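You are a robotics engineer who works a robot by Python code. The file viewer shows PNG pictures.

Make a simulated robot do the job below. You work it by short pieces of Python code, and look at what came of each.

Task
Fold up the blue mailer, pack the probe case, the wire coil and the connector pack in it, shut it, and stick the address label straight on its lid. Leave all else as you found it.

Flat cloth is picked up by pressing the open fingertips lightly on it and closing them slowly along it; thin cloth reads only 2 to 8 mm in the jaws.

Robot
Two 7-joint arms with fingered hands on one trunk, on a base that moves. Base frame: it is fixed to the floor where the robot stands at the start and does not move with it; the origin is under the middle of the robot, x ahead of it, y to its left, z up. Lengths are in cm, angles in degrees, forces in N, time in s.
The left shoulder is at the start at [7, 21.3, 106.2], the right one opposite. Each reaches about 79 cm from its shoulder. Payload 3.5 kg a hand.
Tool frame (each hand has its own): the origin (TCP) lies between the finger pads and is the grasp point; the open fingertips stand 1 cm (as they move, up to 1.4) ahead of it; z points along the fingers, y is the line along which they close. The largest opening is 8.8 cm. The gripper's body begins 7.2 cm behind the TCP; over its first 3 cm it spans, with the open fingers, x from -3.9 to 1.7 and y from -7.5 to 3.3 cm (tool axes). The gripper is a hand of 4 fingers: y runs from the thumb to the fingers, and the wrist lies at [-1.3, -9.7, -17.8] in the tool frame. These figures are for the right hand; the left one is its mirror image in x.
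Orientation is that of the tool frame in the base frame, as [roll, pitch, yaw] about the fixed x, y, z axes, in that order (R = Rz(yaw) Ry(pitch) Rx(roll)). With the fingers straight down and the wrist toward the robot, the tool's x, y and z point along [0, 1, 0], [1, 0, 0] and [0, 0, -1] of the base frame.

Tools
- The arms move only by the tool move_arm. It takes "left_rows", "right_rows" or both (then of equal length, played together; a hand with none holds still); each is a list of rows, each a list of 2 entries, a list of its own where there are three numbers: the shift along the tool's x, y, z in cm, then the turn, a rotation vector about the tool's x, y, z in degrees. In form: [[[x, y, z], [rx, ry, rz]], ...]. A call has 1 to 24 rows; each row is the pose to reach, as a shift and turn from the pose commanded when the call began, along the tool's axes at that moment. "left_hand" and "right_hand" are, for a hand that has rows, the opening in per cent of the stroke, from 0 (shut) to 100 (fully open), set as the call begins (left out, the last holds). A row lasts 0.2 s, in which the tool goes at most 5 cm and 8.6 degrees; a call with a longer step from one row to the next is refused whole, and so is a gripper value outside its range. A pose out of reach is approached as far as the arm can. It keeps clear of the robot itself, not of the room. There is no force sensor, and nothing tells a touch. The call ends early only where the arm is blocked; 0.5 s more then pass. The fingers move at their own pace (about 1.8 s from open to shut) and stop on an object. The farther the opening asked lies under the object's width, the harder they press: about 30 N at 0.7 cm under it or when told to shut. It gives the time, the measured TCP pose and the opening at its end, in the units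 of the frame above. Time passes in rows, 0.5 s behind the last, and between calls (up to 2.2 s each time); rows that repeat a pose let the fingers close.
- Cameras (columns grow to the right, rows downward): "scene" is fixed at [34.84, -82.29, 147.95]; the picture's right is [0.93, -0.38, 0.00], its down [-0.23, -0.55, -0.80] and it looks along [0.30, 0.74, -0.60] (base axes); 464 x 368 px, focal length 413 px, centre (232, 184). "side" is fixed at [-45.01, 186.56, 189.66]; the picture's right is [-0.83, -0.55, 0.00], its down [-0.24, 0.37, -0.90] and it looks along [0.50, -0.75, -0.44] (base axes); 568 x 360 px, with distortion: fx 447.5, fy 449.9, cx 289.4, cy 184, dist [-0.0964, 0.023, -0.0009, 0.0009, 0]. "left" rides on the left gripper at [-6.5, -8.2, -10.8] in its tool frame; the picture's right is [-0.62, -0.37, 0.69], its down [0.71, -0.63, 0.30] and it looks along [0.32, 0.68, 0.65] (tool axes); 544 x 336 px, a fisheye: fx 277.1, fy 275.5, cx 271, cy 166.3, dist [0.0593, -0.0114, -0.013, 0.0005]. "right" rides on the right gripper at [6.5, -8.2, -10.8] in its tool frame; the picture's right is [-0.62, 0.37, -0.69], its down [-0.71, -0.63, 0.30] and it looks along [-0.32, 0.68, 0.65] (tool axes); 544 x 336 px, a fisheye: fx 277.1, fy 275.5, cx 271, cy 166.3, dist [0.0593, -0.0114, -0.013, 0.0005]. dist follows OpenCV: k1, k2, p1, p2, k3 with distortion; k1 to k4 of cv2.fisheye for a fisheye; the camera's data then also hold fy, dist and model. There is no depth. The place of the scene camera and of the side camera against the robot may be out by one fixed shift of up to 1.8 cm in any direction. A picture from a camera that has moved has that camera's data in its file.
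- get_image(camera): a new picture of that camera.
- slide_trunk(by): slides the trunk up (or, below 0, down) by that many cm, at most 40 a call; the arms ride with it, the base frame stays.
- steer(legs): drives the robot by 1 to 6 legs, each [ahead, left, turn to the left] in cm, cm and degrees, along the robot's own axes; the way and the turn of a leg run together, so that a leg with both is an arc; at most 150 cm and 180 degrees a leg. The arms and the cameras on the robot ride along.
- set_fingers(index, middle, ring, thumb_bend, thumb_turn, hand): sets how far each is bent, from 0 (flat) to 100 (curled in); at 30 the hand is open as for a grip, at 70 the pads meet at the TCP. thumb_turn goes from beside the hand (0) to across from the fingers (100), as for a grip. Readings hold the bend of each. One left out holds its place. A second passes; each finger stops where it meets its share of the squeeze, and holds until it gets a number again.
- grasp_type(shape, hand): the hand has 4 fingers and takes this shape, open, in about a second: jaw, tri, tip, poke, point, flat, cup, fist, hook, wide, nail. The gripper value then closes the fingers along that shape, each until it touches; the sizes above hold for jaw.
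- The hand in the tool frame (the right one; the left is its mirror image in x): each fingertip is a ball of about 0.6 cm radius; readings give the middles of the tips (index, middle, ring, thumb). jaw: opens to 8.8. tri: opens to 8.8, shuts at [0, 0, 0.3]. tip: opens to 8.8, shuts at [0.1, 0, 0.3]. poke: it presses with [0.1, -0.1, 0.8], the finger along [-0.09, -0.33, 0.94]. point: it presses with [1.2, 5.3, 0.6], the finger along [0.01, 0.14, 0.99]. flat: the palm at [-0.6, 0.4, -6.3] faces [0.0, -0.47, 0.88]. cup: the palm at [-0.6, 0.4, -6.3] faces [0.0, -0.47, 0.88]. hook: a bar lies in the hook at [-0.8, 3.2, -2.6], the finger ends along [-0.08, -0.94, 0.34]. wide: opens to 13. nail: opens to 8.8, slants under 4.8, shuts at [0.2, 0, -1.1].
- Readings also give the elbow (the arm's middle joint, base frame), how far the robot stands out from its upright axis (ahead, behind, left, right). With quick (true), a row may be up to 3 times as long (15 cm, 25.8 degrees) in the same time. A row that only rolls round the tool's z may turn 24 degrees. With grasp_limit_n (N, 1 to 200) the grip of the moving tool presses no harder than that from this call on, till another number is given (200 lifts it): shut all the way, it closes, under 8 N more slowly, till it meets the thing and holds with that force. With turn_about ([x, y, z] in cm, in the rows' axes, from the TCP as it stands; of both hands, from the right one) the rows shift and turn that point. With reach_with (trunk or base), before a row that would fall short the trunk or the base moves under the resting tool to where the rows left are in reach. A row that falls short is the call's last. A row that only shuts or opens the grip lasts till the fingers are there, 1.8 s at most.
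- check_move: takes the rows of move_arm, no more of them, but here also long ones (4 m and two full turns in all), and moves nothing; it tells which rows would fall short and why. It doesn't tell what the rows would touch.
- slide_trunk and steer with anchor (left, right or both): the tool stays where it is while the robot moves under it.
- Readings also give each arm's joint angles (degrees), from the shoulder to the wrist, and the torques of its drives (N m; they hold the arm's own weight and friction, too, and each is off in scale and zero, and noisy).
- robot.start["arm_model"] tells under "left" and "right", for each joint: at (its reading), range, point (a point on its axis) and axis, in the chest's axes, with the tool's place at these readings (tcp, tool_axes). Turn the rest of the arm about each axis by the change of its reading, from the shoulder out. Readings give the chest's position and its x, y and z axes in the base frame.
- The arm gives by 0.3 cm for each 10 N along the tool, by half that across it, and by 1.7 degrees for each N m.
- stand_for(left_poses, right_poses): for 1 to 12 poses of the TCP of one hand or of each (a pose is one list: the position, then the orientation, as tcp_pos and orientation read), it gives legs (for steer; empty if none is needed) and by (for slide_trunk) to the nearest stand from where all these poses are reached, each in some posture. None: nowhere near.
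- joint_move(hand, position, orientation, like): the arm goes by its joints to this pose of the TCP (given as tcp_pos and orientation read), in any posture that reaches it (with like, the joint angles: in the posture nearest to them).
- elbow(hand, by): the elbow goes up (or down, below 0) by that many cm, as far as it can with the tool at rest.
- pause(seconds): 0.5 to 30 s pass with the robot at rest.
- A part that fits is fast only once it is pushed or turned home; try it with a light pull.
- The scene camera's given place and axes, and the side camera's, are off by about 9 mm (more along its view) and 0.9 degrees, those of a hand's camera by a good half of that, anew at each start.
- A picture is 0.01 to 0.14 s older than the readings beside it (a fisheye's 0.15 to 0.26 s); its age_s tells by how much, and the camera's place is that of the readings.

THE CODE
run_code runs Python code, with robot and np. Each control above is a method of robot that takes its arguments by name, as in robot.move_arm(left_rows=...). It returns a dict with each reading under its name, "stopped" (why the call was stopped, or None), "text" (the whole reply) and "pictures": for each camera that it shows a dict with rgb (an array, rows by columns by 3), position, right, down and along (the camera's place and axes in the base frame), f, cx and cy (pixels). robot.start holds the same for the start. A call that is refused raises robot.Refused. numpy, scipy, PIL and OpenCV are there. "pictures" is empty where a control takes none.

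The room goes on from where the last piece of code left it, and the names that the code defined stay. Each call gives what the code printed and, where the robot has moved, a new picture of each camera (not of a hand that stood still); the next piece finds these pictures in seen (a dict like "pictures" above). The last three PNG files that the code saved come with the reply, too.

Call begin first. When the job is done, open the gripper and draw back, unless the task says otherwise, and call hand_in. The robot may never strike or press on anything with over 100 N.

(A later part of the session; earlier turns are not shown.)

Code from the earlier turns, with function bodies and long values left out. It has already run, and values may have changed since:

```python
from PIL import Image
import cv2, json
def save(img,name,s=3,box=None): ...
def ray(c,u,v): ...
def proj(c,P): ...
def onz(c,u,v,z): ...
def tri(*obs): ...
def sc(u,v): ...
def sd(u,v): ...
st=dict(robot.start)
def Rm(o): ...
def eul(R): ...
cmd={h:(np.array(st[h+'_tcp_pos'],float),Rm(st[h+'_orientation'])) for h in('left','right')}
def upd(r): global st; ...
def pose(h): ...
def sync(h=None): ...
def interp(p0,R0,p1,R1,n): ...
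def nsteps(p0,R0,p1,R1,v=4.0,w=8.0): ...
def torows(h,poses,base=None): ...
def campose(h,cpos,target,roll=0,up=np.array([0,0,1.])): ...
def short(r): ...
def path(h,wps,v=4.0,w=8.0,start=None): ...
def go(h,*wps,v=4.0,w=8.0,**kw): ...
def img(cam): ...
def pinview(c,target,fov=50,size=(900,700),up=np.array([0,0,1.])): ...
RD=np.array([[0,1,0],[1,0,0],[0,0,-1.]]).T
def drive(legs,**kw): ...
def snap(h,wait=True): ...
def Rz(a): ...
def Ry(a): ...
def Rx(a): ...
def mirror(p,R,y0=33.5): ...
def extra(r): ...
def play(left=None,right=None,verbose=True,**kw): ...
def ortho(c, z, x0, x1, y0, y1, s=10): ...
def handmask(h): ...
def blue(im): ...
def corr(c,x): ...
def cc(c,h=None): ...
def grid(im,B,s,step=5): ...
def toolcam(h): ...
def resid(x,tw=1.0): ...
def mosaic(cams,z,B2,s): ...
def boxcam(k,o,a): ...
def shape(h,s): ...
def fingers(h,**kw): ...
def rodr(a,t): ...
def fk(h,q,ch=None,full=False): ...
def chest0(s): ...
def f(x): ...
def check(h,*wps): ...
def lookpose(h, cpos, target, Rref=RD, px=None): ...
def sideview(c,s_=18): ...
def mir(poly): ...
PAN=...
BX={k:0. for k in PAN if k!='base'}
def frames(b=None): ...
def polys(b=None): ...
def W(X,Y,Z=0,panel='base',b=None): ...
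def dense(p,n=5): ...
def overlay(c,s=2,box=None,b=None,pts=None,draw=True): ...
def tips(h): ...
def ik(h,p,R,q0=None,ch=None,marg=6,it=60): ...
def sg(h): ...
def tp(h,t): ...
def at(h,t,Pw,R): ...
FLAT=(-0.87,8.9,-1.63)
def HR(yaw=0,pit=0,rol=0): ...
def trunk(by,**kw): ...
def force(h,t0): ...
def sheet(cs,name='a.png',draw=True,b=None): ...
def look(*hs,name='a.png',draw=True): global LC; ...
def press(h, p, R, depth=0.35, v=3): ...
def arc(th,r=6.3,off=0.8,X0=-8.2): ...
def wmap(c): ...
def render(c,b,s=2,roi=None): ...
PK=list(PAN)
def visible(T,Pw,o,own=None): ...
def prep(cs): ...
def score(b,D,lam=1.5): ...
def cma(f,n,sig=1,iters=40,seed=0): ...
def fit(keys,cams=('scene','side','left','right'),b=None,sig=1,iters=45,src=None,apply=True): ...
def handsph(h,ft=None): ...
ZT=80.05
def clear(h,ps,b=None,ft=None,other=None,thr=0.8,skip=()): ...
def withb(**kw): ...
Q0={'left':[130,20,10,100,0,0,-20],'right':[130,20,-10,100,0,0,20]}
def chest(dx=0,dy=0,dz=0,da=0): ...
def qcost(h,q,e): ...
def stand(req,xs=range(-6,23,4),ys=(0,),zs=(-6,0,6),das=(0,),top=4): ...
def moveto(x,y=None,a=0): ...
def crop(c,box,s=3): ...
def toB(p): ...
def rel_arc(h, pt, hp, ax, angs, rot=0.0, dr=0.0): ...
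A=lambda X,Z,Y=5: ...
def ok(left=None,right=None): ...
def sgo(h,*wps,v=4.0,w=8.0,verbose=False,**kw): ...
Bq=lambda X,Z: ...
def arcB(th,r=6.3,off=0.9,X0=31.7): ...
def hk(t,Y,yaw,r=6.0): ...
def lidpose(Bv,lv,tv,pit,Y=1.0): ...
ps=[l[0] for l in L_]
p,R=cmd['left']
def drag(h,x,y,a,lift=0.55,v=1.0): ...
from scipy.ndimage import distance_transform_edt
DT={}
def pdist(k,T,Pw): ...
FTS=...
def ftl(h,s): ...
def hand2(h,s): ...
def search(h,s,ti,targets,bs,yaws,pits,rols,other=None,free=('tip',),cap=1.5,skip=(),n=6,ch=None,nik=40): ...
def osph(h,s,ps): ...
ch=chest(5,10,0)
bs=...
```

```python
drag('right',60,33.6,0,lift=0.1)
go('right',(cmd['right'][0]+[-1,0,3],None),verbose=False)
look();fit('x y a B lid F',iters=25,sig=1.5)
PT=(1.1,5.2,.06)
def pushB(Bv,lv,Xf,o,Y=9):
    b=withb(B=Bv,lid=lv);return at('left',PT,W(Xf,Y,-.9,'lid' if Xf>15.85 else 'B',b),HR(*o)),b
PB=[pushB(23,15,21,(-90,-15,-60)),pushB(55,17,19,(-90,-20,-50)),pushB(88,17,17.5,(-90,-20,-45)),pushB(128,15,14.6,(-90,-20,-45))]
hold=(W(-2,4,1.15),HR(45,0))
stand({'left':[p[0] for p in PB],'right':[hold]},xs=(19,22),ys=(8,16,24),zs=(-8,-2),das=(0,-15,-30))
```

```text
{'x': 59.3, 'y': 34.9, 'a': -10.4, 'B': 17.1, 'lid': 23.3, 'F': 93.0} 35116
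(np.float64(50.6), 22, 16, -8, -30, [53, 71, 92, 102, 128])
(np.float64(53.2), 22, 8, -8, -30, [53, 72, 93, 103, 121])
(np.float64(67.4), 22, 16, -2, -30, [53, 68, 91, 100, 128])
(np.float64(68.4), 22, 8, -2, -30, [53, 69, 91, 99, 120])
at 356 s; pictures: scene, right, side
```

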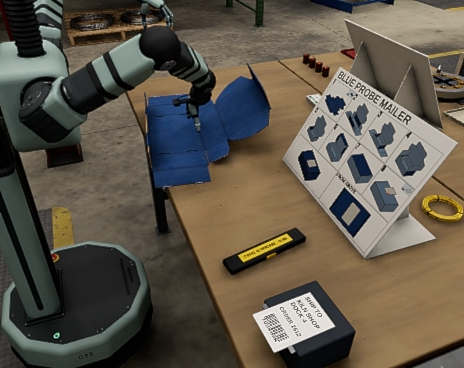

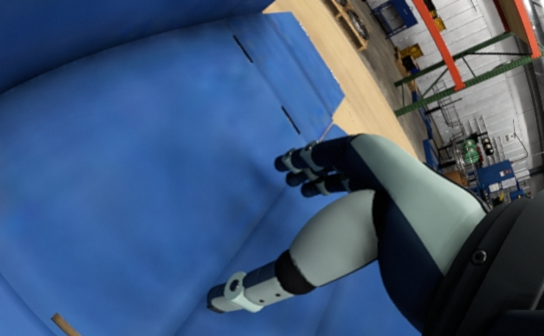

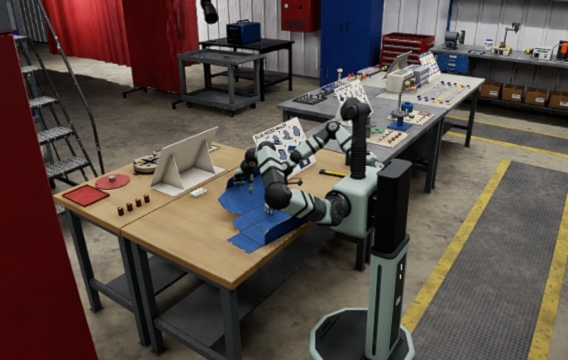

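```python
BX.update(B=20,lid=19)
keep=dict(BX)
for a,x,y in((30,62,42),(45,63,42)):
    BX.update(a=a,x=x,y=y)
    PB=[pushB(20,19,21,(-90,-15,-60)),pushB(55,19,19,(-90,-20,-50)),pushB(88,19,17.5,(-90,-20,-45)),pushB(128,15,14.6,(-90,-20,-45))]
    hold=(W(-2,4,1.15),HR(45,0));stop=at('right',FLAT,W(-9,9,1.2),HR(25,-8))
    print(a);stand({'left':[p[0] for p in PB],'right':[hold,stop]},xs=(6,12,18),ys=(6,14),zs=(-6,0),das=(0,-15),top=3)
BX.update(keep)
```

```text
30
(np.float64(49.6), 18, 6, 0, -15, [53, 83, 99, 107, 107, 138])
(np.float64(56.9), 12, 14, -6, -15, [53, 79, 100, 108, 102, 138])
(np.float64(60.8), 18, 6, -6, -15, [56, 84, 101, 110, 108, 138])
45
(np.float64(3.6), 12, 14, 0, -15, [69, 98, 115, 120, 92, 134])
(np.float64(4.6), 6, 14, -6, -15, [55, 86, 104, 112, 73, 124])
(np.float64(5.7), 12, 6, 0, -15, [57, 87, 106, 113, 86, 132])
at 356 s; pictures: none, as the robot has not moved
```

```python
sgo('left',([60,68,112],Rz(-20)@RD))
def carry(h,x,y,a,n=14,dz=0.0):
    p,R=cmd[h];o=np.array([BX['x'],BX['y'],0]);out=[]
    for i in range(1,n+1):
        f=i/n;Q=Rz((a-BX['a'])*f);out.append((Q@(p-o)+o+(np.array([x,y,dz])-o)*f,Q@R))
    return out
R=HR(0,5);pg=W(-8.0,-4,5.6)
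sgo('right',(cmd['right'][0]+[-3,0,8],None),(pg+[0,0,6],R),right_hand=50)
sync('right');go('right',(pg,R),v=2,verbose=False)
play(right=[cmd['right']]*7,right_hand=0,grasp_limit_n=15)
ps=carry('right',63,42,45,20);ok(right=ps);play(right=ps)
BX.update(x=63,y=42,a=45)
play(right=[cmd['right']]*5,right_hand=50,verbose=False);go('right',(cmd['right'][0]+[0,0,8],None),verbose=False)
look();fit('x y a B lid F',iters=30,sig=2);sheet([LC['scene'],LC['side']])
```

```text
EXTRA {'left hand out of reach, approached as far as the arm can': 'row 3 (row 3: the arm is stretched; short by 1.0 cm and 0.0 degrees)'}
STOPPED None
t=358.8 stop=None
 left: [ 60.66  68.24 111.54] [176.7   0.3  68.8] w=6.06 err=[ 0.66  0.24 -0.46] rot=[-1.44 -2.98 -1.19]
 right: [65.22 32.46 83.77] [-179.8    0.2  178.3] w=7.97 err=[-0.03  0.32 -0.11] rot=[-0.21 -0.19  0.13]
Traceback (most recent call last):
  File "code63", line 2, in <module>
    sgo('left',([60,68,112],Rz(-20)@RD))
    ~~~^^^^^^^^^^^^^^^^^^^^^^^^^^^^^^^^^
  File "code45", line 9, in sgo
    ps=path(h,wps,v,w);ok(**{h:ps});return play(**{h:ps},verbose=verbose,**kw)
                                           ~~~~^^^^^^^^^^^^^^^^^^^^^^^^^^^^^^^
  File "code9", line 19, in play
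    raise RuntimeError('move ended early')
RuntimeError: move ended early
at 359 s; pictures: scene, left, side
```

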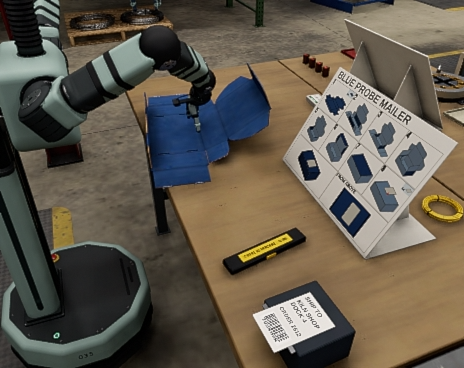

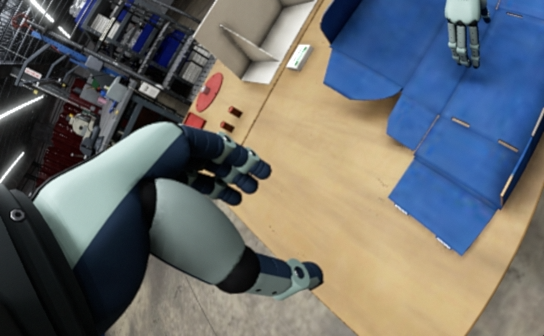

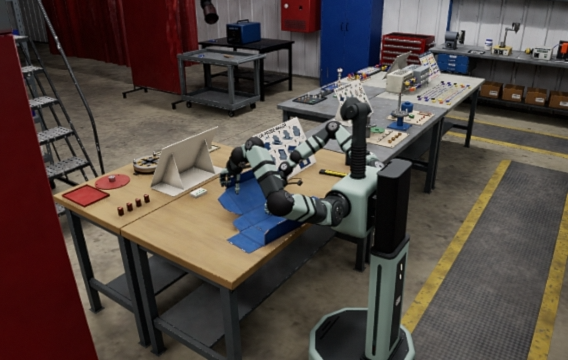

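```python
def carry(h,x,y,a,n=14,dz=0.0):
    p,R=cmd[h];o=np.array([BX['x'],BX['y'],0]);out=[]
    for i in range(1,n+1):
        f=i/n;Q=Rz((a-BX['a'])*f);out.append((Q@(p-o)+o+(np.array([x,y,dz])-o)*f,Q@R))
    return out
sgo('right',(cmd['right'][0]+[-3,0,10],None));moveto(7,38)
R=HR(0,5);pg=W(-8.0,-4,5.6)
sgo('right',(pg+[0,0,7],R),right_hand=50)
sync('right');go('right',(pg,R),v=2,verbose=False)
play(right=[cmd['right']]*7,right_hand=0,grasp_limit_n=15)
ps=carry('right',63,42,45,20);ok(right=ps);play(right=ps)
BX.update(x=63,y=42,a=45)
play(right=[cmd['right']]*5,right_hand=50,verbose=False);go('right',(cmd['right'][0]+[0,0,8],None),verbose=False)
look();fit('x y a B lid F',iters=30,sig=2);sheet([LC['scene'],LC['side']])
```

```text
t=363.7 stop=None
 left: [ 53.32  73.92 111.53] [176.3   0.3  68.3] w=6.06 err=[0. 0. 0.] rot=[0. 0. 0.]
 right: [54.71 38.26 93.82] [-179.8    0.2  177.9] w=7.97 err=[0. 0. 0.] rot=[0. 0. 0.] [7.57, 38.17, -0.2]
t=372.1 stop=None
 left: [ 53.24  74.   111.46] [176.2   0.   68.2] w=6.06 err=[-0.08  0.08 -0.07] rot=[ 0.24 -0.2  -0.1 ]
 right: [50.61 32.55 85.75] [-175.     0.1   79.6] w=0.03 err=[-0.14  0.1   0.07] rot=[-0.1   0.02 -0.04]
t=377.3 stop=None
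 left: [ 53.24  73.99 111.42] [176.3   0.   68.2] w=6.06 err=[-0.08  0.07 -0.11] rot=[ 0.28 -0.11 -0.1 ]
 right: [60.13 33.57 85.71] [-175.2   -0.2  134.5] w=0.03 err=[-0.04  0.06  0.03] rot=[ 0.28 -0.   -0.5 ]
{'x': 64.5, 'y': 41.0, 'a': 31.7, 'B': 19.5, 'lid': 15.8, 'F': 92.2} 28017
at 381 s; pictures: scene, right, left, side, a.png
```

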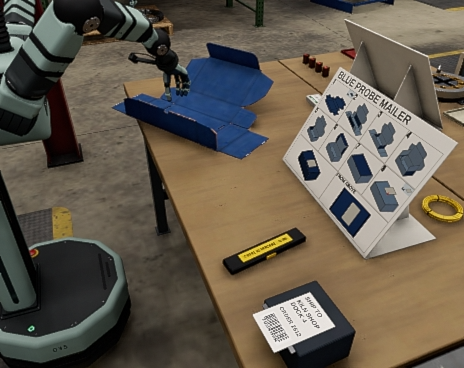

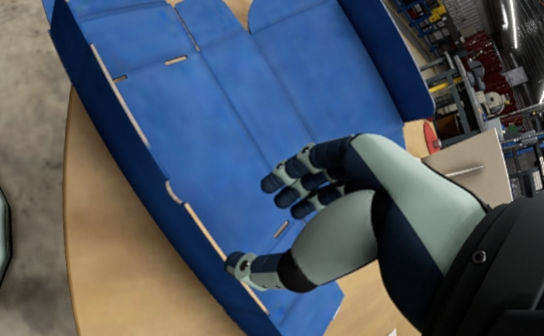

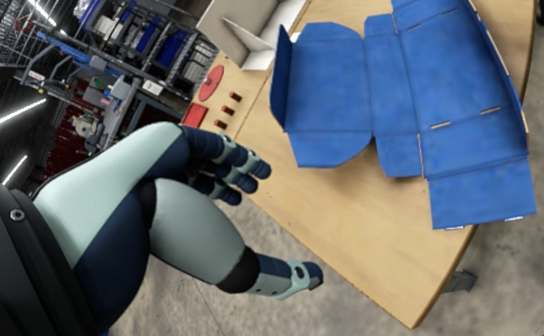

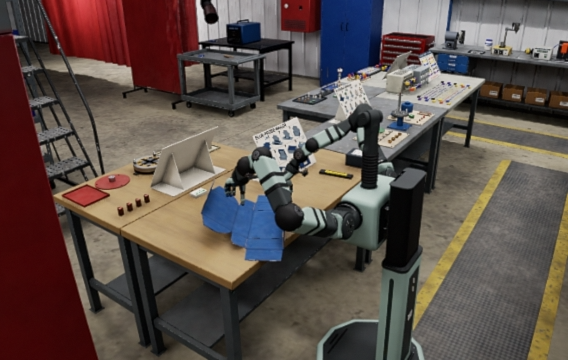

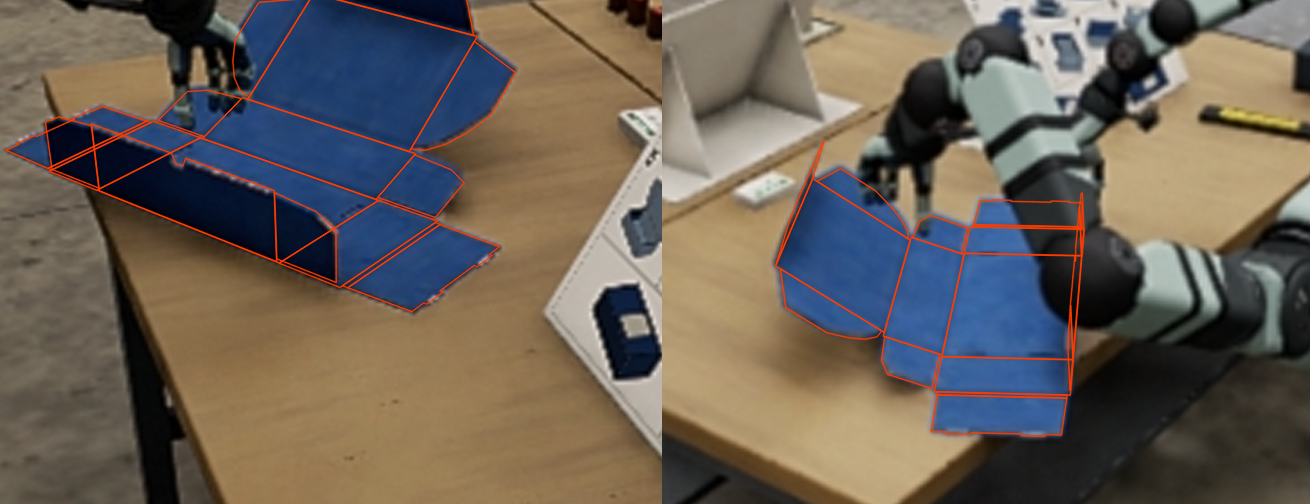

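```python
def turnbox(h,x,y,a,Yg=-4,lag=12,X=-8.2,Z=5.6):
    R=HR(0,5);pg=W(X,Yg,Z)
    sgo(h,(pg+[0,0,7],R),**{h+'_hand':50});sync(h);go(h,(pg,R),v=2,verbose=False)
    play(**{h:[cmd[h]]*7,h+'_hand':0},grasp_limit_n=25,verbose=False)
    da=a-BX['a'];ps=carry(h,x,y,a,max(10,int(abs(da)/3)+4));n=len(ps)
    ps=[(p,Rz(np.sign(da)*lag*min(1,3*(i+1)/n))@R) for i,(p,R) in enumerate(ps)]
    ok(**{h:ps});play(**{h:ps},verbose=False);BX.update(x=x,y=y,a=a)
    go(h,(None,Rz(-np.sign(da)*lag)@cmd[h][1]),verbose=False,**{h+'_hand':45});play(**{h:[cmd[h]]*2},verbose=False)
    go(h,(cmd[h][0]+[0,0,8],None),verbose=False)
turnbox('right',63,42,48)
look();fit('x y a B lid F',iters=25,sig=1.5)
PB=[pushB(BX['B'],17,21.5,(-90,-15,-60)),pushB(55,19,19,(-90,-20,-50)),pushB(88,19,17.5,(-90,-20,-45)),pushB(128,15,14.6,(-90,-20,-45))]
hold=(W(-2,4,1.15),HR(45,0));stop=at('right',FLAT,W(-9,9,1.2),HR(25,-8))
stand({'left':[p[0] for p in PB],'right':[hold,stop]},xs=(8,12),ys=(4,10),zs=(-4,0),das=(-10,-20),top=3)
```

```text
{'x': 64.7, 'y': 41.0, 'a': 33.7, 'B': 22.0, 'lid': 15.4, 'F': 87.8} 27308
(np.float64(14.8), 12, 10, -4, -20, [53, 82, 101, 109, 86, 134])
(np.float64(29.1), 12, 10, 0, -20, [53, 78, 99, 106, 85, 132])
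(np.float64(46.9), 12, 4, -4, -20, [53, 73, 93, 103, 82, 133])
at 392 s; pictures: scene, right, side
```

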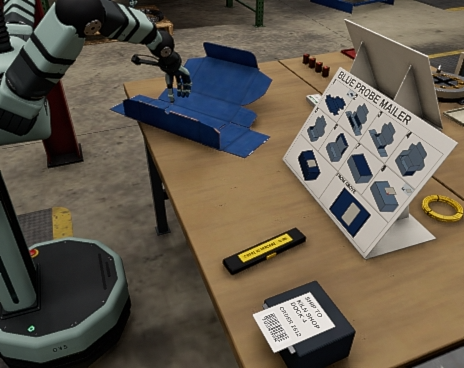

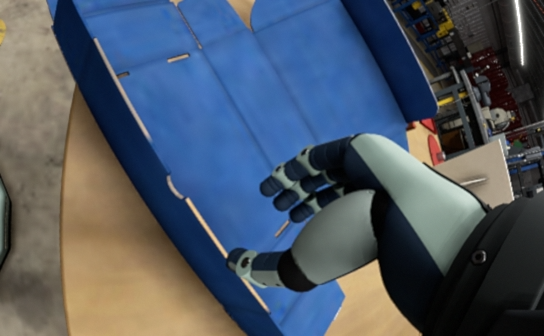

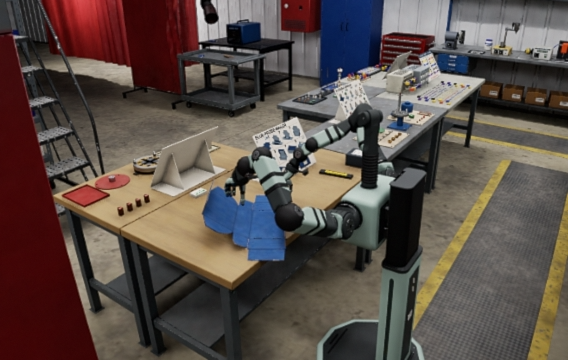

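```python
BX.update(B=21,lid=16,F=90)
PB=[pushB(21,16,21.5,(-90,-15,-60)),pushB(55,19,19,(-90,-20,-50)),pushB(88,19,17.5,(-90,-20,-45))]
r_=stand({'left':[p[0] for p in PB],'right':[hold]},xs=(15,19),ys=(6,12),zs=(-8,-3),das=(-10,-20),top=3)
def clear(h,ps,b=None,s=None,other=None,os=None,thr=0.8,skip=()):
    nm,Pp,rad=hand2(h,s) if s else handsph(h);out={}
    if isinstance(ps,tuple): ps=[ps]
    bs=b if isinstance(b,list) else [b]*len(ps)
    oh='left' if h=='right' else 'right';on,oP,orad=hand2(oh,os) if os else handsph(oh)
    os_=other if isinstance(other,list) else [other or cmd[oh]]*len(ps)
    for j,((p,R),bb,(po,Ro)) in enumerate(zip(ps,bs,os_)):
        T=frames(bb);Pw=p+Pp@R.T;ds={k:pdist(k,T,Pw)-rad for k in PK if k not in skip}
        ds['table']=np.where(Pw[:,0]>50-rad,Pw[:,2]-ZT-rad,9)
        ds['other']=(np.linalg.norm(Pw[:,None]-(po+oP@Ro.T)[None],axis=2)-orad[None]).min(1)-rad-1.5
        for k,d in ds.items():
            for i in np.where(d<thr)[0]:
                key=(k,nm[i])
                if key not in out or d[i]<out[key][0]: out[key]=(round(float(d[i]),1),j)
    return ' '.join(f'{k[0]}/{k[1]}:{v[0]}@{v[1]}' for k,v in sorted(out.items(),key=lambda kv:kv[1][0])[:12]) or 'clear'
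print(clear('left',[p[0] for p in PB],[p[1] for p in PB],'point',other=hold,thr=1.5))
for X,yaw in((-2,45),(-2,60),(-3,75)):
    hd=(W(X,4,1.15),HR(yaw,0));print(X,yaw,clear('right',[hd]*3,[p[1] for p in PB],'jaw',other=[p[0] for p in PB],os='point',thr=1.5,skip=['base']))
```

```text
(np.float64(0.8), 19, 12, -8, -10, [69, 96, 113, 117])
(np.float64(1.2), 19, 12, -3, -10, [63, 93, 112, 117])
(np.float64(2.6), 19, 6, -8, -10, [63, 91, 109, 114])
lid/f0:0.1@0 lid/tip0:0.1@2 lid/tip3:0.5@0 dL/tip3:0.5@0 dL/th:0.9@0 dL/f0:1.0@0 dL/palm:1.2@0 lid/palm:1.3@0 B/tip0:1.3@2 lid/th:1.4@0
-2 45 table/tip1:0.3@2 table/tip0:0.4@2 table/tip3:0.4@0 table/tip2:0.6@2 tuck/wrist:1.1@2 table/f1:1.3@0 table/f0:1.5@2
-2 60 tuck/wrist:-0.4@2 table/tip1:0.3@2 table/tip0:0.4@2 table/tip3:0.4@0 table/tip2:0.6@2 table/f1:1.3@0 table/f0:1.5@2
-3 75 tuck/wrist:-1.0@2 table/tip1:0.3@2 table/tip0:0.4@2 table/tip3:0.4@0 table/tip2:0.6@2 table/f1:1.3@0 table/f0:1.5@2
at 392 s; pictures: none, as the robot has not moved
```

```python
sgo('right',(cmd['right'][0]+[-4,-4,5],None),right_hand=100)
shape('left','point')
moveto(19,50,-10);trunk(-4)
hold=(W(-2,4,1.15),HR(45,0))
sgo('right',(hold[0]+[0,0,12],hold[1]),(hold[0]+[0,0,4],hold[1]))
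p,R=PB[0][0];yb=W(0,1,0)-W(0,0,0)
pre=(p+yb*14+[0,0,-.5],R)
pp=path('left',[(pre[0]+[0,0,12],R),pre]);print(clear('left',pp,None,'point',thr=1.5));ok(left=pp);play(left=pp)
look();fit('x y a B lid F',iters=20,sig=.6);sheet([LC['scene'],LC['left']])
```

```text
t=397.6 stop=None
 left: [ 70.19  77.31 111.39] [176.    0.   58.2] w=8.04 err=[0. 0. 0.] rot=[0. 0. 0.]
 right: [65.71 33.15 98.27] [-174.9    0.   127.7] w=8.8 err=[0. 0. 0.] rot=[0. 0. 0.] [18.58, 50.16, -10.6]
t=398.7 stop=None
 left: [ 70.3   77.55 107.51] [175.9  -0.1  58.5] w=8.04 err=[0. 0. 0.] rot=[0. 0. 0.]
 right: [65.54 33.13 94.25] [-175.     0.   127.7] w=8.8 err=[0. 0. 0.] rot=[0. 0. 0.] [22.08, 50.23, 101.02]
clear
EXTRA {'left hand out of reach, approached as far as the arm can': "row 8 (row 8: the arm would meet the robot's body; short by 0.4 cm and 2.0 degrees)"}
STOPPED None
t=403.7 stop=None
 left: [67.16 76.11 96.57] [160.8  50.3  21. ] w=8.04 err=[ 0.42  0.34 13.78] rot=[ 6.86 -4.82  4.16]
 right: [60.6  43.05 85.45] [-180.     0.2  169.2] w=8.8 err=[-0.23 -0.17  0.22] rot=[-0.04 -0.2   0.46]
Traceback (most recent call last):
  File "code67", line 9, in <module>
    pp=path('left',[(pre[0]+[0,0,12],R),pre]);print(clear('left',pp,None,'point',thr=1.5));ok(left=pp);play(left=pp)
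                                                                                                       ~~~~^^^^^^^^^
  File "code9", line 19, in play
    raise RuntimeError('move ended early')
RuntimeError: move ended early
at 404 s; pictures: scene, right, left, side
```

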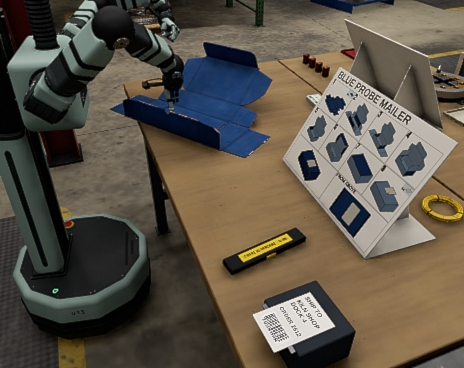

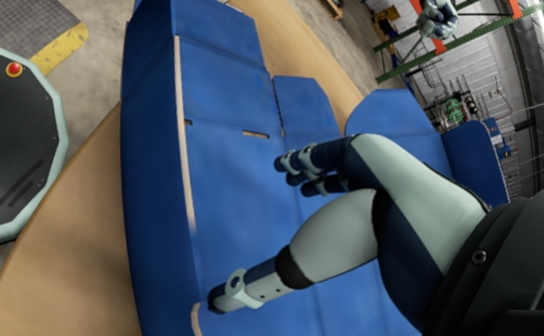

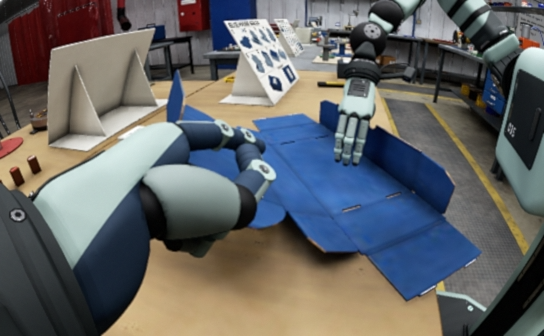

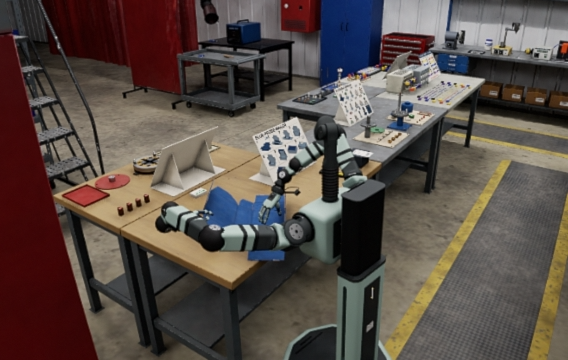

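```python
print(st['left_joint angles'],st['left_elbow'],st['chest position'])
look();fit('x y a B lid F',iters=20,sig=.6)
for o in((-90,-15,-60),(-90,-10,-50),(-85,-10,-45),(-80,-15,-45),(-80,-20,-40),(-90,-20,-40)):
    (p,R),b=pushB(21,16,22.5,o,Y=10);pre=(p+yb*12+[0,0,-.5],R)
    print(o,clear('left',[pre,(p,R)],b,'point',thr=1),ik('left',*pre),ik('left',p,R),check('left',(pre[0]+[0,0,10],R),pre,(p,R))[:150])
```

```text
[140.6, 70.9, 46.0, 77.7, 69.2, -80.9, -96.4] [43.11, 94.97, 108.05] [22.07, 50.31, 100.81]
{'x': 64.5, 'y': 40.9, 'a': 34.3, 'B': 22.8, 'lid': 13.5, 'F': 90.0} 24130
(-90, -15, -60) lid/f0:0.1@1 lid/tip0:0.1@1 dL/tip3:0.5@1 dL/f0:0.7@1 lid/tip3:0.8@1 dL/th:0.9@1 (array([105.,  71.,  56.,  74.,  39., -85., -89.]), 0.0) (array([ 91.,  58.,  76.,  68.,  28., -77., -72.]), 0.0) every row is in reach
(-90, -10, -50) lid/f0:-0.3@1 dL/palm:-0.3@1 dL/f0:-0.3@1 dL/tip3:-0.1@1 dL/th:0.0@1 lid/tip0:0.1@1 lid/tip3:0.3@1 lid/palm:0.5@1 (array([119.,  73.,  50.,  81.,  50., -73., -95.]), 0.0) (array([100.,  60.,  72.,  75.,  39., -66., -78.]), 0.0) every row is in reach
(-85, -10, -45) dL/palm:-1.1@1 dL/th:-1.0@1 lid/f0:-0.8@1 dL/f0:-0.8@1 dL/tip3:-0.4@1 lid/tip0:0.1@1 lid/tip3:0.3@1 lid/palm:0.7@1 (array([119.,  82.,  57.,  89.,  52., -61., -91.]), 0.0) (array([ 99.,  67.,  77.,  85.,  39., -54., -75.]), 0.0) every row is in reach
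(-80, -15, -45) dL/palm:-1.1@1 dL/th:-0.9@1 dL/f0:-0.8@1 lid/f0:-0.7@1 dL/tip3:-0.4@1 lid/tip0:0.1@1 lid/tip3:0.5@1 (array([114.,  89.,  62.,  96.,  42., -57., -85.]), 0.0) (array([ 94.,  73.,  80.,  92.,  28., -48., -70.]), 0.0) every row is in reach
(-80, -20, -40) dL/palm:-1.3@1 dL/th:-0.9@1 lid/f0:-0.8@1 dL/f0:-0.8@1 dL/tip3:-0.4@1 lid/tip0:0.1@1 lid/tip3:0.6@1 dL/f1:0.9@1 (array([114.,  93.,  62.,  99.,  37., -54., -88.]), 0.0) (array([ 94.,  75.,  78.,  96.,  22., -43., -73.]), 0.0) every row is in reach
(-90, -20, -40) dL/palm:-0.9@1 lid/f0:-0.8@1 dL/f0:-0.8@1 dL/th:-0.1@1 dL/tip3:-0.0@1 lid/tip0:0.1@1 lid/tip3:0.6@1 (array([115.,  83.,  57.,  89.,  42., -65., -97.]), 0.0) (array([ 96.,  67.,  76.,  84.,  29., -56., -81.]), 0.0) every row is in reach
at 404 s; pictures: scene, side
```

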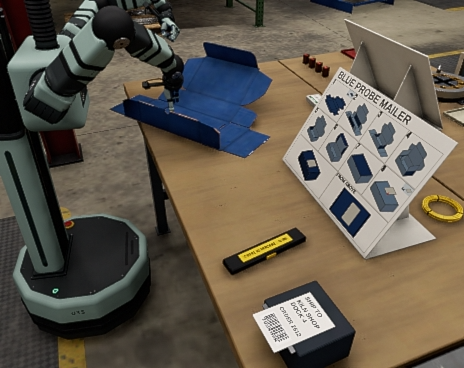

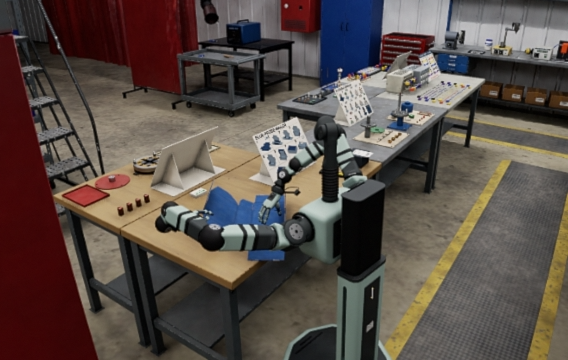

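```python
yb=W(0,1,0)-W(0,0,0)
hold=(W(-2,4,1.15),HR(45,0));press('right',*hold,1.1)
o0=(-86,-15,-57)
(p,R),b=pushB(22,14,22.5,o0,Y=10);pre=(p+yb*12+[0,0,-.7],R)
sgo('left',(pre[0]+[0,0,8],R),pre,v=3,w=5);sync('left')
seq=[pushB(30,16,22,o0,10),pushB(40,18,21,(-87,-17,-54),9.5),pushB(50,19,19.8,(-88,-19,-51),9),pushB(60,19,18.8,(-88,-20,-48),9)]
print(clear('left',[s[0] for s in seq],[s[1] for s in seq],'point'))
sgo('left',(p+[0,0,-.7],R),*[s[0] for s in seq],v=1.2,w=3,verbose=True)
BX.update(B=58,lid=19);look();fit('x y a B lid',iters=20,sig=.8);sheet([LC['scene'],LC['left']])
```

```text
press right [0.19 0.61 0.9 ] tips z [80.96 80.94 81.16 80.82] F [-2.14 -3.8  22.75]
lid/tip0:0.1@3 lid/f0:0.2@0 dL/tip3:0.6@0
t=412.9 stop=None
 left: [68.15 60.28 87.06] [151.6  44.7  15.8] w=0.0 err=[-0.32  0.19  0.09] rot=[-0.01  0.42  0.22]
 right: [61.04 43.95 80.98] [178.6   0.8 169.2] w=8.44 err=[0.41 0.87 0.85] rot=[ 1.23 -1.05 -0.07]
{'x': 64.5, 'y': 40.8, 'a': 34.4, 'B': 60.5, 'lid': 14.8} 27830
at 414 s; pictures: scene, right, left, side, a.png
```

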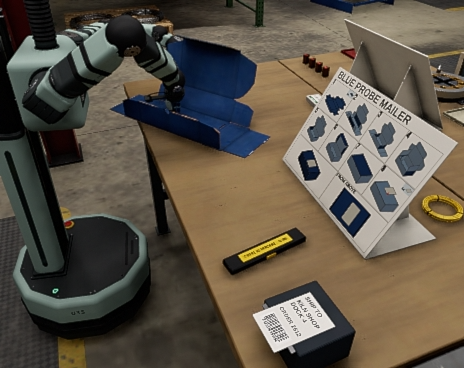

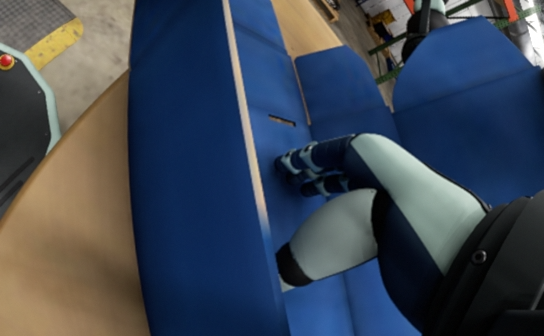

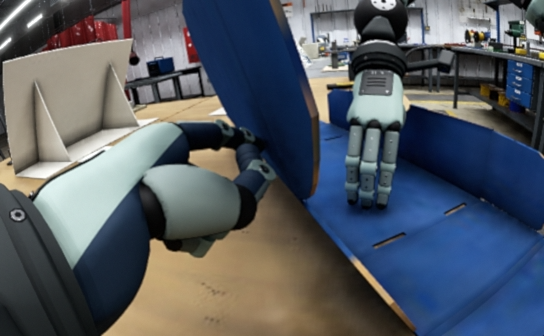

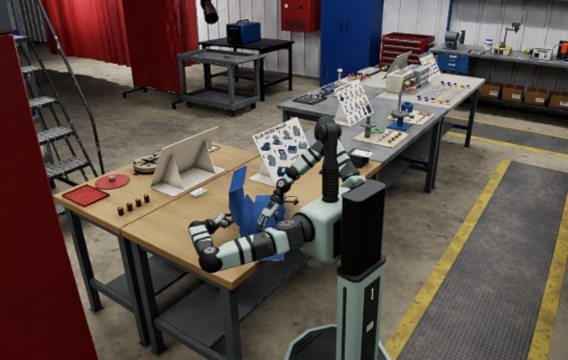

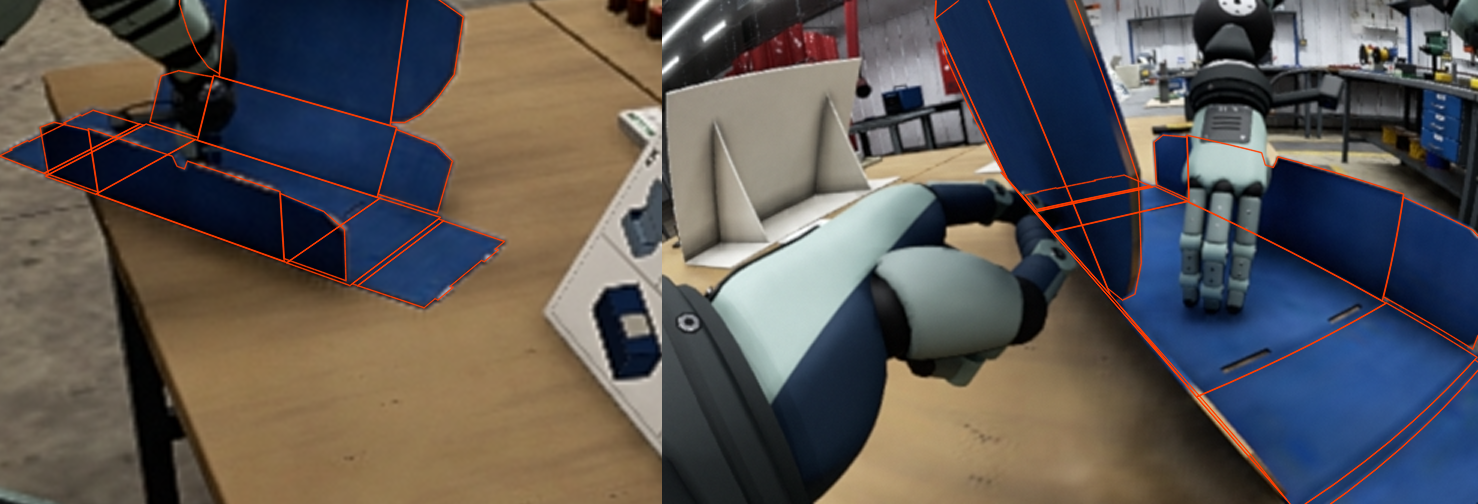

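```python
print(st['left_elbow'],st['left_fingertips'][0])
o1=(-88,-18,-46)
seq=[pushB(68,15,17.6,o1),pushB(76,15,16.3,o1),pushB(84,15,15.1,o1),pushB(93,15,14.7,o1)]
print(clear('left',[s[0] for s in seq],[s[1] for s in seq],'point'),'|',clear('right',[cmd['right']]*4,[s[1] for s in seq],skip=['base'],thr=1.5))
sgo('left',*[s[0] for s in seq],v=1.0,w=3,verbose=True)
BX.update(B=91,lid=15);look();fit('x y a B lid',iters=20,sig=.8);sheet([LC['scene'],LC['left']])
```

```text
[45.33, 94.67, 98.73] [-1.17, 5.25, 0.01]
lid/tip0:0.1@1 B/tip0:0.1@3 lid/f0:0.7@0 B/f0:0.7@2 | table/tip1:-0.8@3 table/tip3:-0.8@0 table/tip0:-0.7@0 table/tip2:-0.6@0 table/f1:0.2@0 table/f0:0.4@3 table/th:0.4@0 table/f2:0.5@3 tuck/wrist:1.0@3
t=415.6 stop=None
 left: [64.34 57.37 84.79] [153.7  43.4  17.9] w=0.0 err=[-0.13 -0.01  0.44] rot=[-0.92 -0.06  0.13]
 right: [61.05 44.03 81.15] [178.2   0.6 169.3] w=7.86 err=[0.42 0.95 1.02] rot=[ 1.66 -0.92  0.03]
{'x': 64.7, 'y': 40.6, 'a': 34.1, 'B': 92.7, 'lid': 12.5} 19984
at 416 s; pictures: scene, right, left, side, a.png
```

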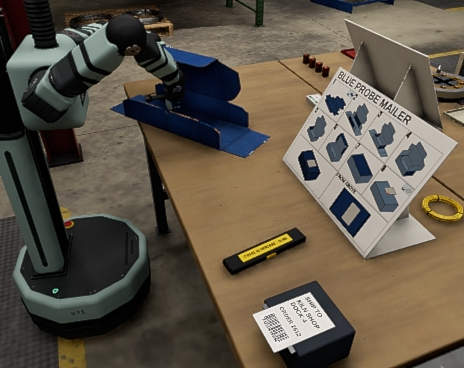

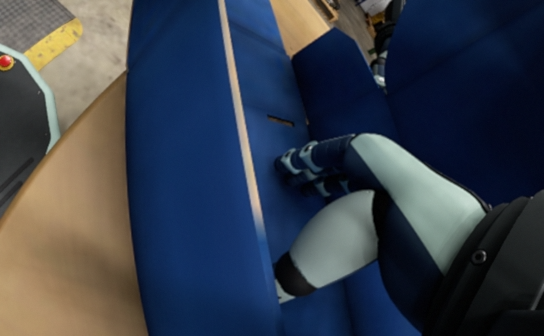

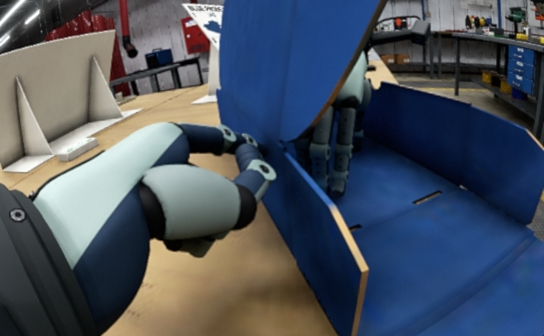

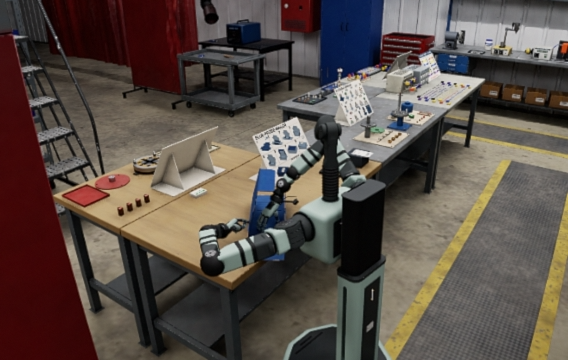

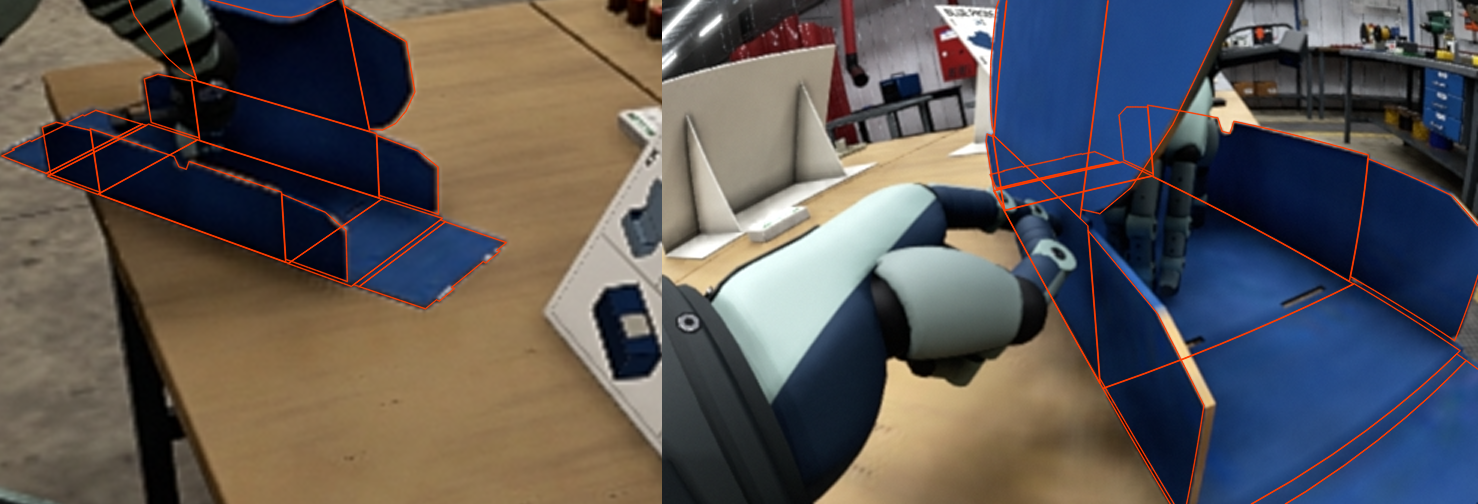

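```python
seq=[pushB(t,14,14.9,o1) for t in(80,68,56)]
go('left',*[s[0] for s in seq],v=1.0,w=3,verbose=False)
go('right',(cmd['right'][0]+[0,0,1.6],None),verbose=False)
BX.update(B=60);look();fit('x y a B lid',iters=20,sig=.8)
bs=[withb(B=90,lid=13),withb(B=115,lid=15),withb(B=130,lid=18)]
ch=chest(-4,0,0)
for s,ti in(('flat',1),('flat',2),('claw',2),('point',0),('jaw',2)):
    search('right',s,ti,[W(-9.15,8.5,1.3)]*3,bs,range(10,101,10),range(-30,31,10),range(-45,61,15),ch=ch,n=2,nik=30,cap=1.2)
```

```text
{'x': 64.7, 'y': 40.4, 'a': 34.3, 'B': 60.8, 'lid': 12.3} 28783
flat (0.09, (20, -10, 30), 0.04, 2.0, [137, 23, -5, 133, -40, -18, -69])
flat (0.67, (30, -30, 0), -0.11, 3.5, [121, 35, -4, 137, -51, -3, -115])
flat (-0.25, (30, -20, 30), 0.49, 0.5, [128, 26, -2, 126, -45, -27, -77])
flat (-0.24, (60, -20, -15), 0.12, 0.6, [129, 20, -6, 127, -50, -16, -120])
claw (-0.24, (50, -30, 0), 0.2, 0.6, [128, 25, 0, 127, -50, -21, -104])
claw (-0.17, (20, -30, 30), 0.21, 1.3, [124, 34, 3, 130, -48, -18, -82])
point (0.01, (30, -30, 0), 0.23, 3.1, [128, 31, -1, 136, -49, -1, -105])
point (0.17, (40, -30, -15), 0.07, 3.8, [127, 25, -6, 138, -60, 2, -120])
jaw (-0.24, (50, -30, 0), 0.2, 0.6, [128, 25, 0, 127, -50, -21, -104])
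jaw (-0.17, (20, -30, 30), 0.21, 1.3, [124, 34, 3, 130, -48, -18, -82])
at 423 s; pictures: scene, right, left, side
```

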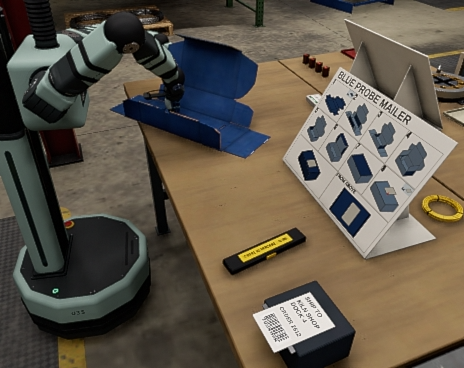

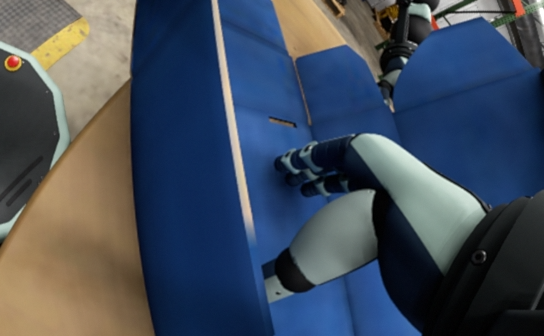

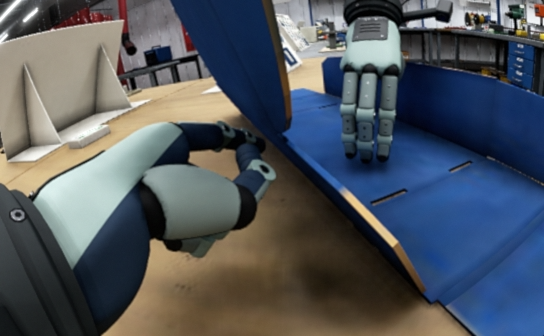

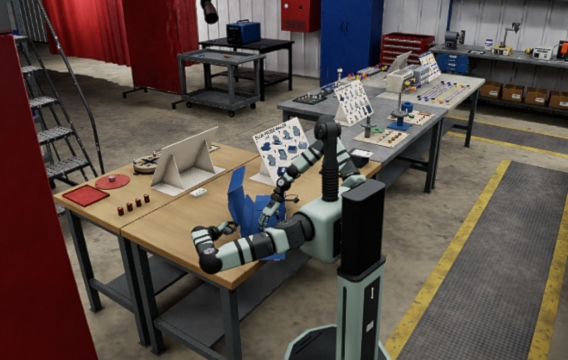

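```python
sgo('right',(cmd['right'][0]+[0,0,10],None),(W(-12,-2,12),HR(35,-5)))
shape('right','flat')
drive([[-4,0,0]],anchor='left')
Rs_=HR(22,-12,15);S_=lambda X,Z:at('right',FLAT,W(X,8.8,Z),Rs_)
pp=path('right',[S_(-13,8),S_(-11,1.3)]);print(clear('right',pp,None,'flat',os='point',thr=1));ok(right=pp);play(right=pp);sync('right')
look();fit('x y a B lid F',iters=20,sig=.5)
go('right',S_(-9.2,1.25),v=.6);print(toB(tips('right')),toB(tips('left')[0]))
seq=[pushB(t,14,X,o1) for t,X in((62,14.9),(75,14.9),(88,14.7),(100,14.5),(110,14.4))]
print(clear('left',[s[0] for s in seq],[s[1] for s in seq],'point'))
sync('left');sgo('left',*[s[0] for s in seq],v=.8,w=3,verbose=True)
BX.update(B=108,lid=15);look();fit('x y a B lid F ty',iters=25,sig=.8);sheet([LC['scene'],LC['left']])
```

```text
t=429.8 stop=None
 left: [67.59 59.14 82.79] [155.3  43.1  18.6] w=0.0 err=[0. 0. 0.] rot=[0. 0. 0.]
 right: [51.96 33.24 91.75] [175.1   0.  158.9] w=0.02 err=[0. 0. 0.] rot=[0. 0. 0.] [14.37, 50.75, -10.4]
table/tip2:0.5@4 table/tip1:0.7@4
t=431.8 stop=None
 left: [67.58 59.19 82.77] [155.4  43.2  18.6] w=0.0 err=[-0.01  0.05 -0.02] rot=[ 0.04  0.12 -0.07]
 right: [45.3  35.53 78.34] [167.7 -14.5 149.7] w=0.02 err=[0.41 0.34 0.13] rot=[-0.18 -0.09  0.26]
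{'x': 64.4, 'y': 40.6, 'a': 34.5, 'B': 59.4, 'lid': 13.7, 'F': 93.0} 23593
t=433.1 stop=None
 left: [67.61 59.19 82.76] [155.6  43.2  18.8] w=0.0 err=[ 0.02  0.05 -0.03] rot=[ 0.18  0.16 -0.01]
 right: [45.89 36.31 77.96] [167.7 -14.7 149.4] w=0.02 err=[-0.24 -0.05 -0.2 ] rot=[-0.07  0.08 -0.04]
[[-11.11  10.09   1.42]
 [ -9.32   8.82   1.13]
 [ -9.3    6.87   0.75]
 [-15.19  10.32   3.54]] [12.36  8.64  5.06]
B/tip0:0.1@4 B/f0:0.3@0 lid/f0:0.3@0 lid/tip0:0.6@1
t=435.3 stop=None
 left: [62.83 56.28 83.97] [154.7  43.1  18.8] w=0.0 err=[0.   0.09 0.03] rot=[-0.14 -0.12  0.21]
 right: [45.98 36.22 77.96] [167.4 -14.5 149.4] w=0.02 err=[-0.15 -0.14 -0.2 ] rot=[ 0.07 -0.24 -0.12]
{'x': 64.3, 'y': 40.4, 'a': 35.3, 'B': 105.1, 'lid': 10.8, 'F': 94.5, 'ty': 0.2} 17744
at 436 s; pictures: scene, right, left, side, a.png
```

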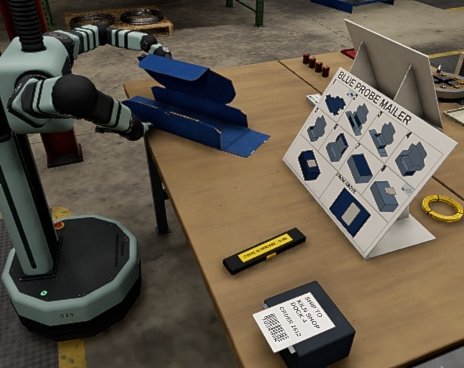

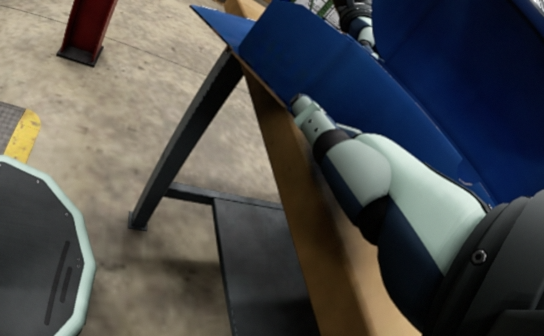

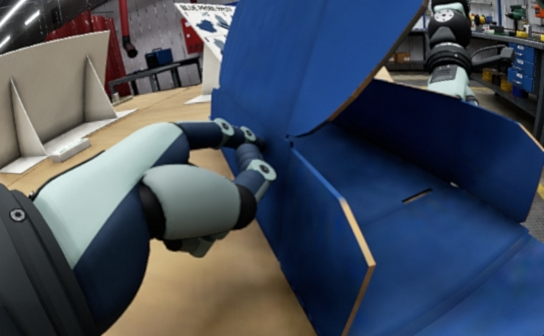

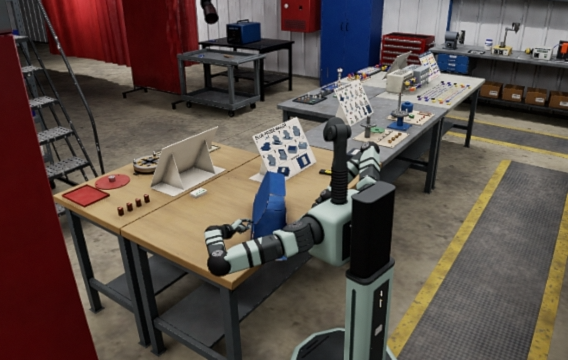

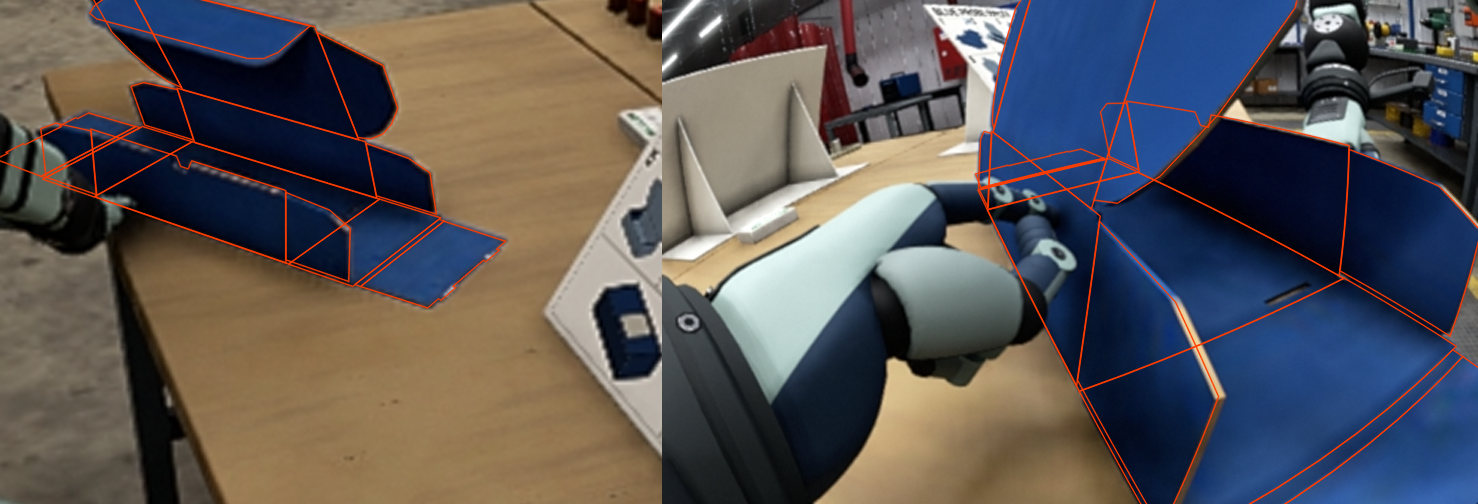

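```python
o2=(-88,-18,-40)
seq=[pushB(t,12,14.3,o2) for t in(116,122,128,133)]
print(clear('left',[s[0] for s in seq],[s[1] for s in seq],'point'),clear('right',[cmd['right']]*4,[s[1] for s in seq],'flat',os='point',thr=1.5))
sgo('left',*[s[0] for s in seq],v=.7,w=3,verbose=True)
BX.update(B=128,lid=12,ty=0);look();fit('x y a B lid F',iters=20,sig=.8);c1=LC['left'];b1=dict(BX)
seq=[pushB(t,12,14.6,o1) for t in(120,105,90,72)]
go('left',*[s[0] for s in seq],v=1,w=3,verbose=False)
BX.update(B=90);look();fit('x y a B lid F tuck',iters=25,sig=.8)
Image.fromarray(np.hstack([overlay(cc(c1),1.3,b=b1),overlay(cc(LC['left']),1.3)])).save('a.png')
```

```text
B/tip0:0.1@3 F/tip2:-0.2@0 F/tip1:-0.1@3 F/f2:0.4@0 table/tip2:0.4@0 base/tip2:0.5@0 F/f1:0.6@0 base/tip1:0.7@0 table/tip1:0.7@3 table/f2:1.1@0 table/f1:1.3@3 base/f2:1.4@0 F/tip0:1.4@0
t=437.5 stop=None
 left: [60.72 54.62 83.15] [156.6  37.8  23.3] w=8.06 err=[ 0.01 -0.1   0.21] rot=[-0.35 -0.02  0.78]
 right: [45.96 36.21 77.94] [167.3 -14.6 149.4] w=0.02 err=[-0.17 -0.15 -0.22] rot=[ 0.21 -0.2  -0.14]
{'x': 64.4, 'y': 40.5, 'a': 35.7, 'B': 128.2, 'lid': 11.6, 'F': 89.6} 16435
{'x': 64.7, 'y': 40.5, 'a': 36.1, 'B': 88.6, 'lid': 11.5, 'F': 95.2, 'tuck': 76.1} 19359
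at 441 s; pictures: scene, left, side, a.png
```

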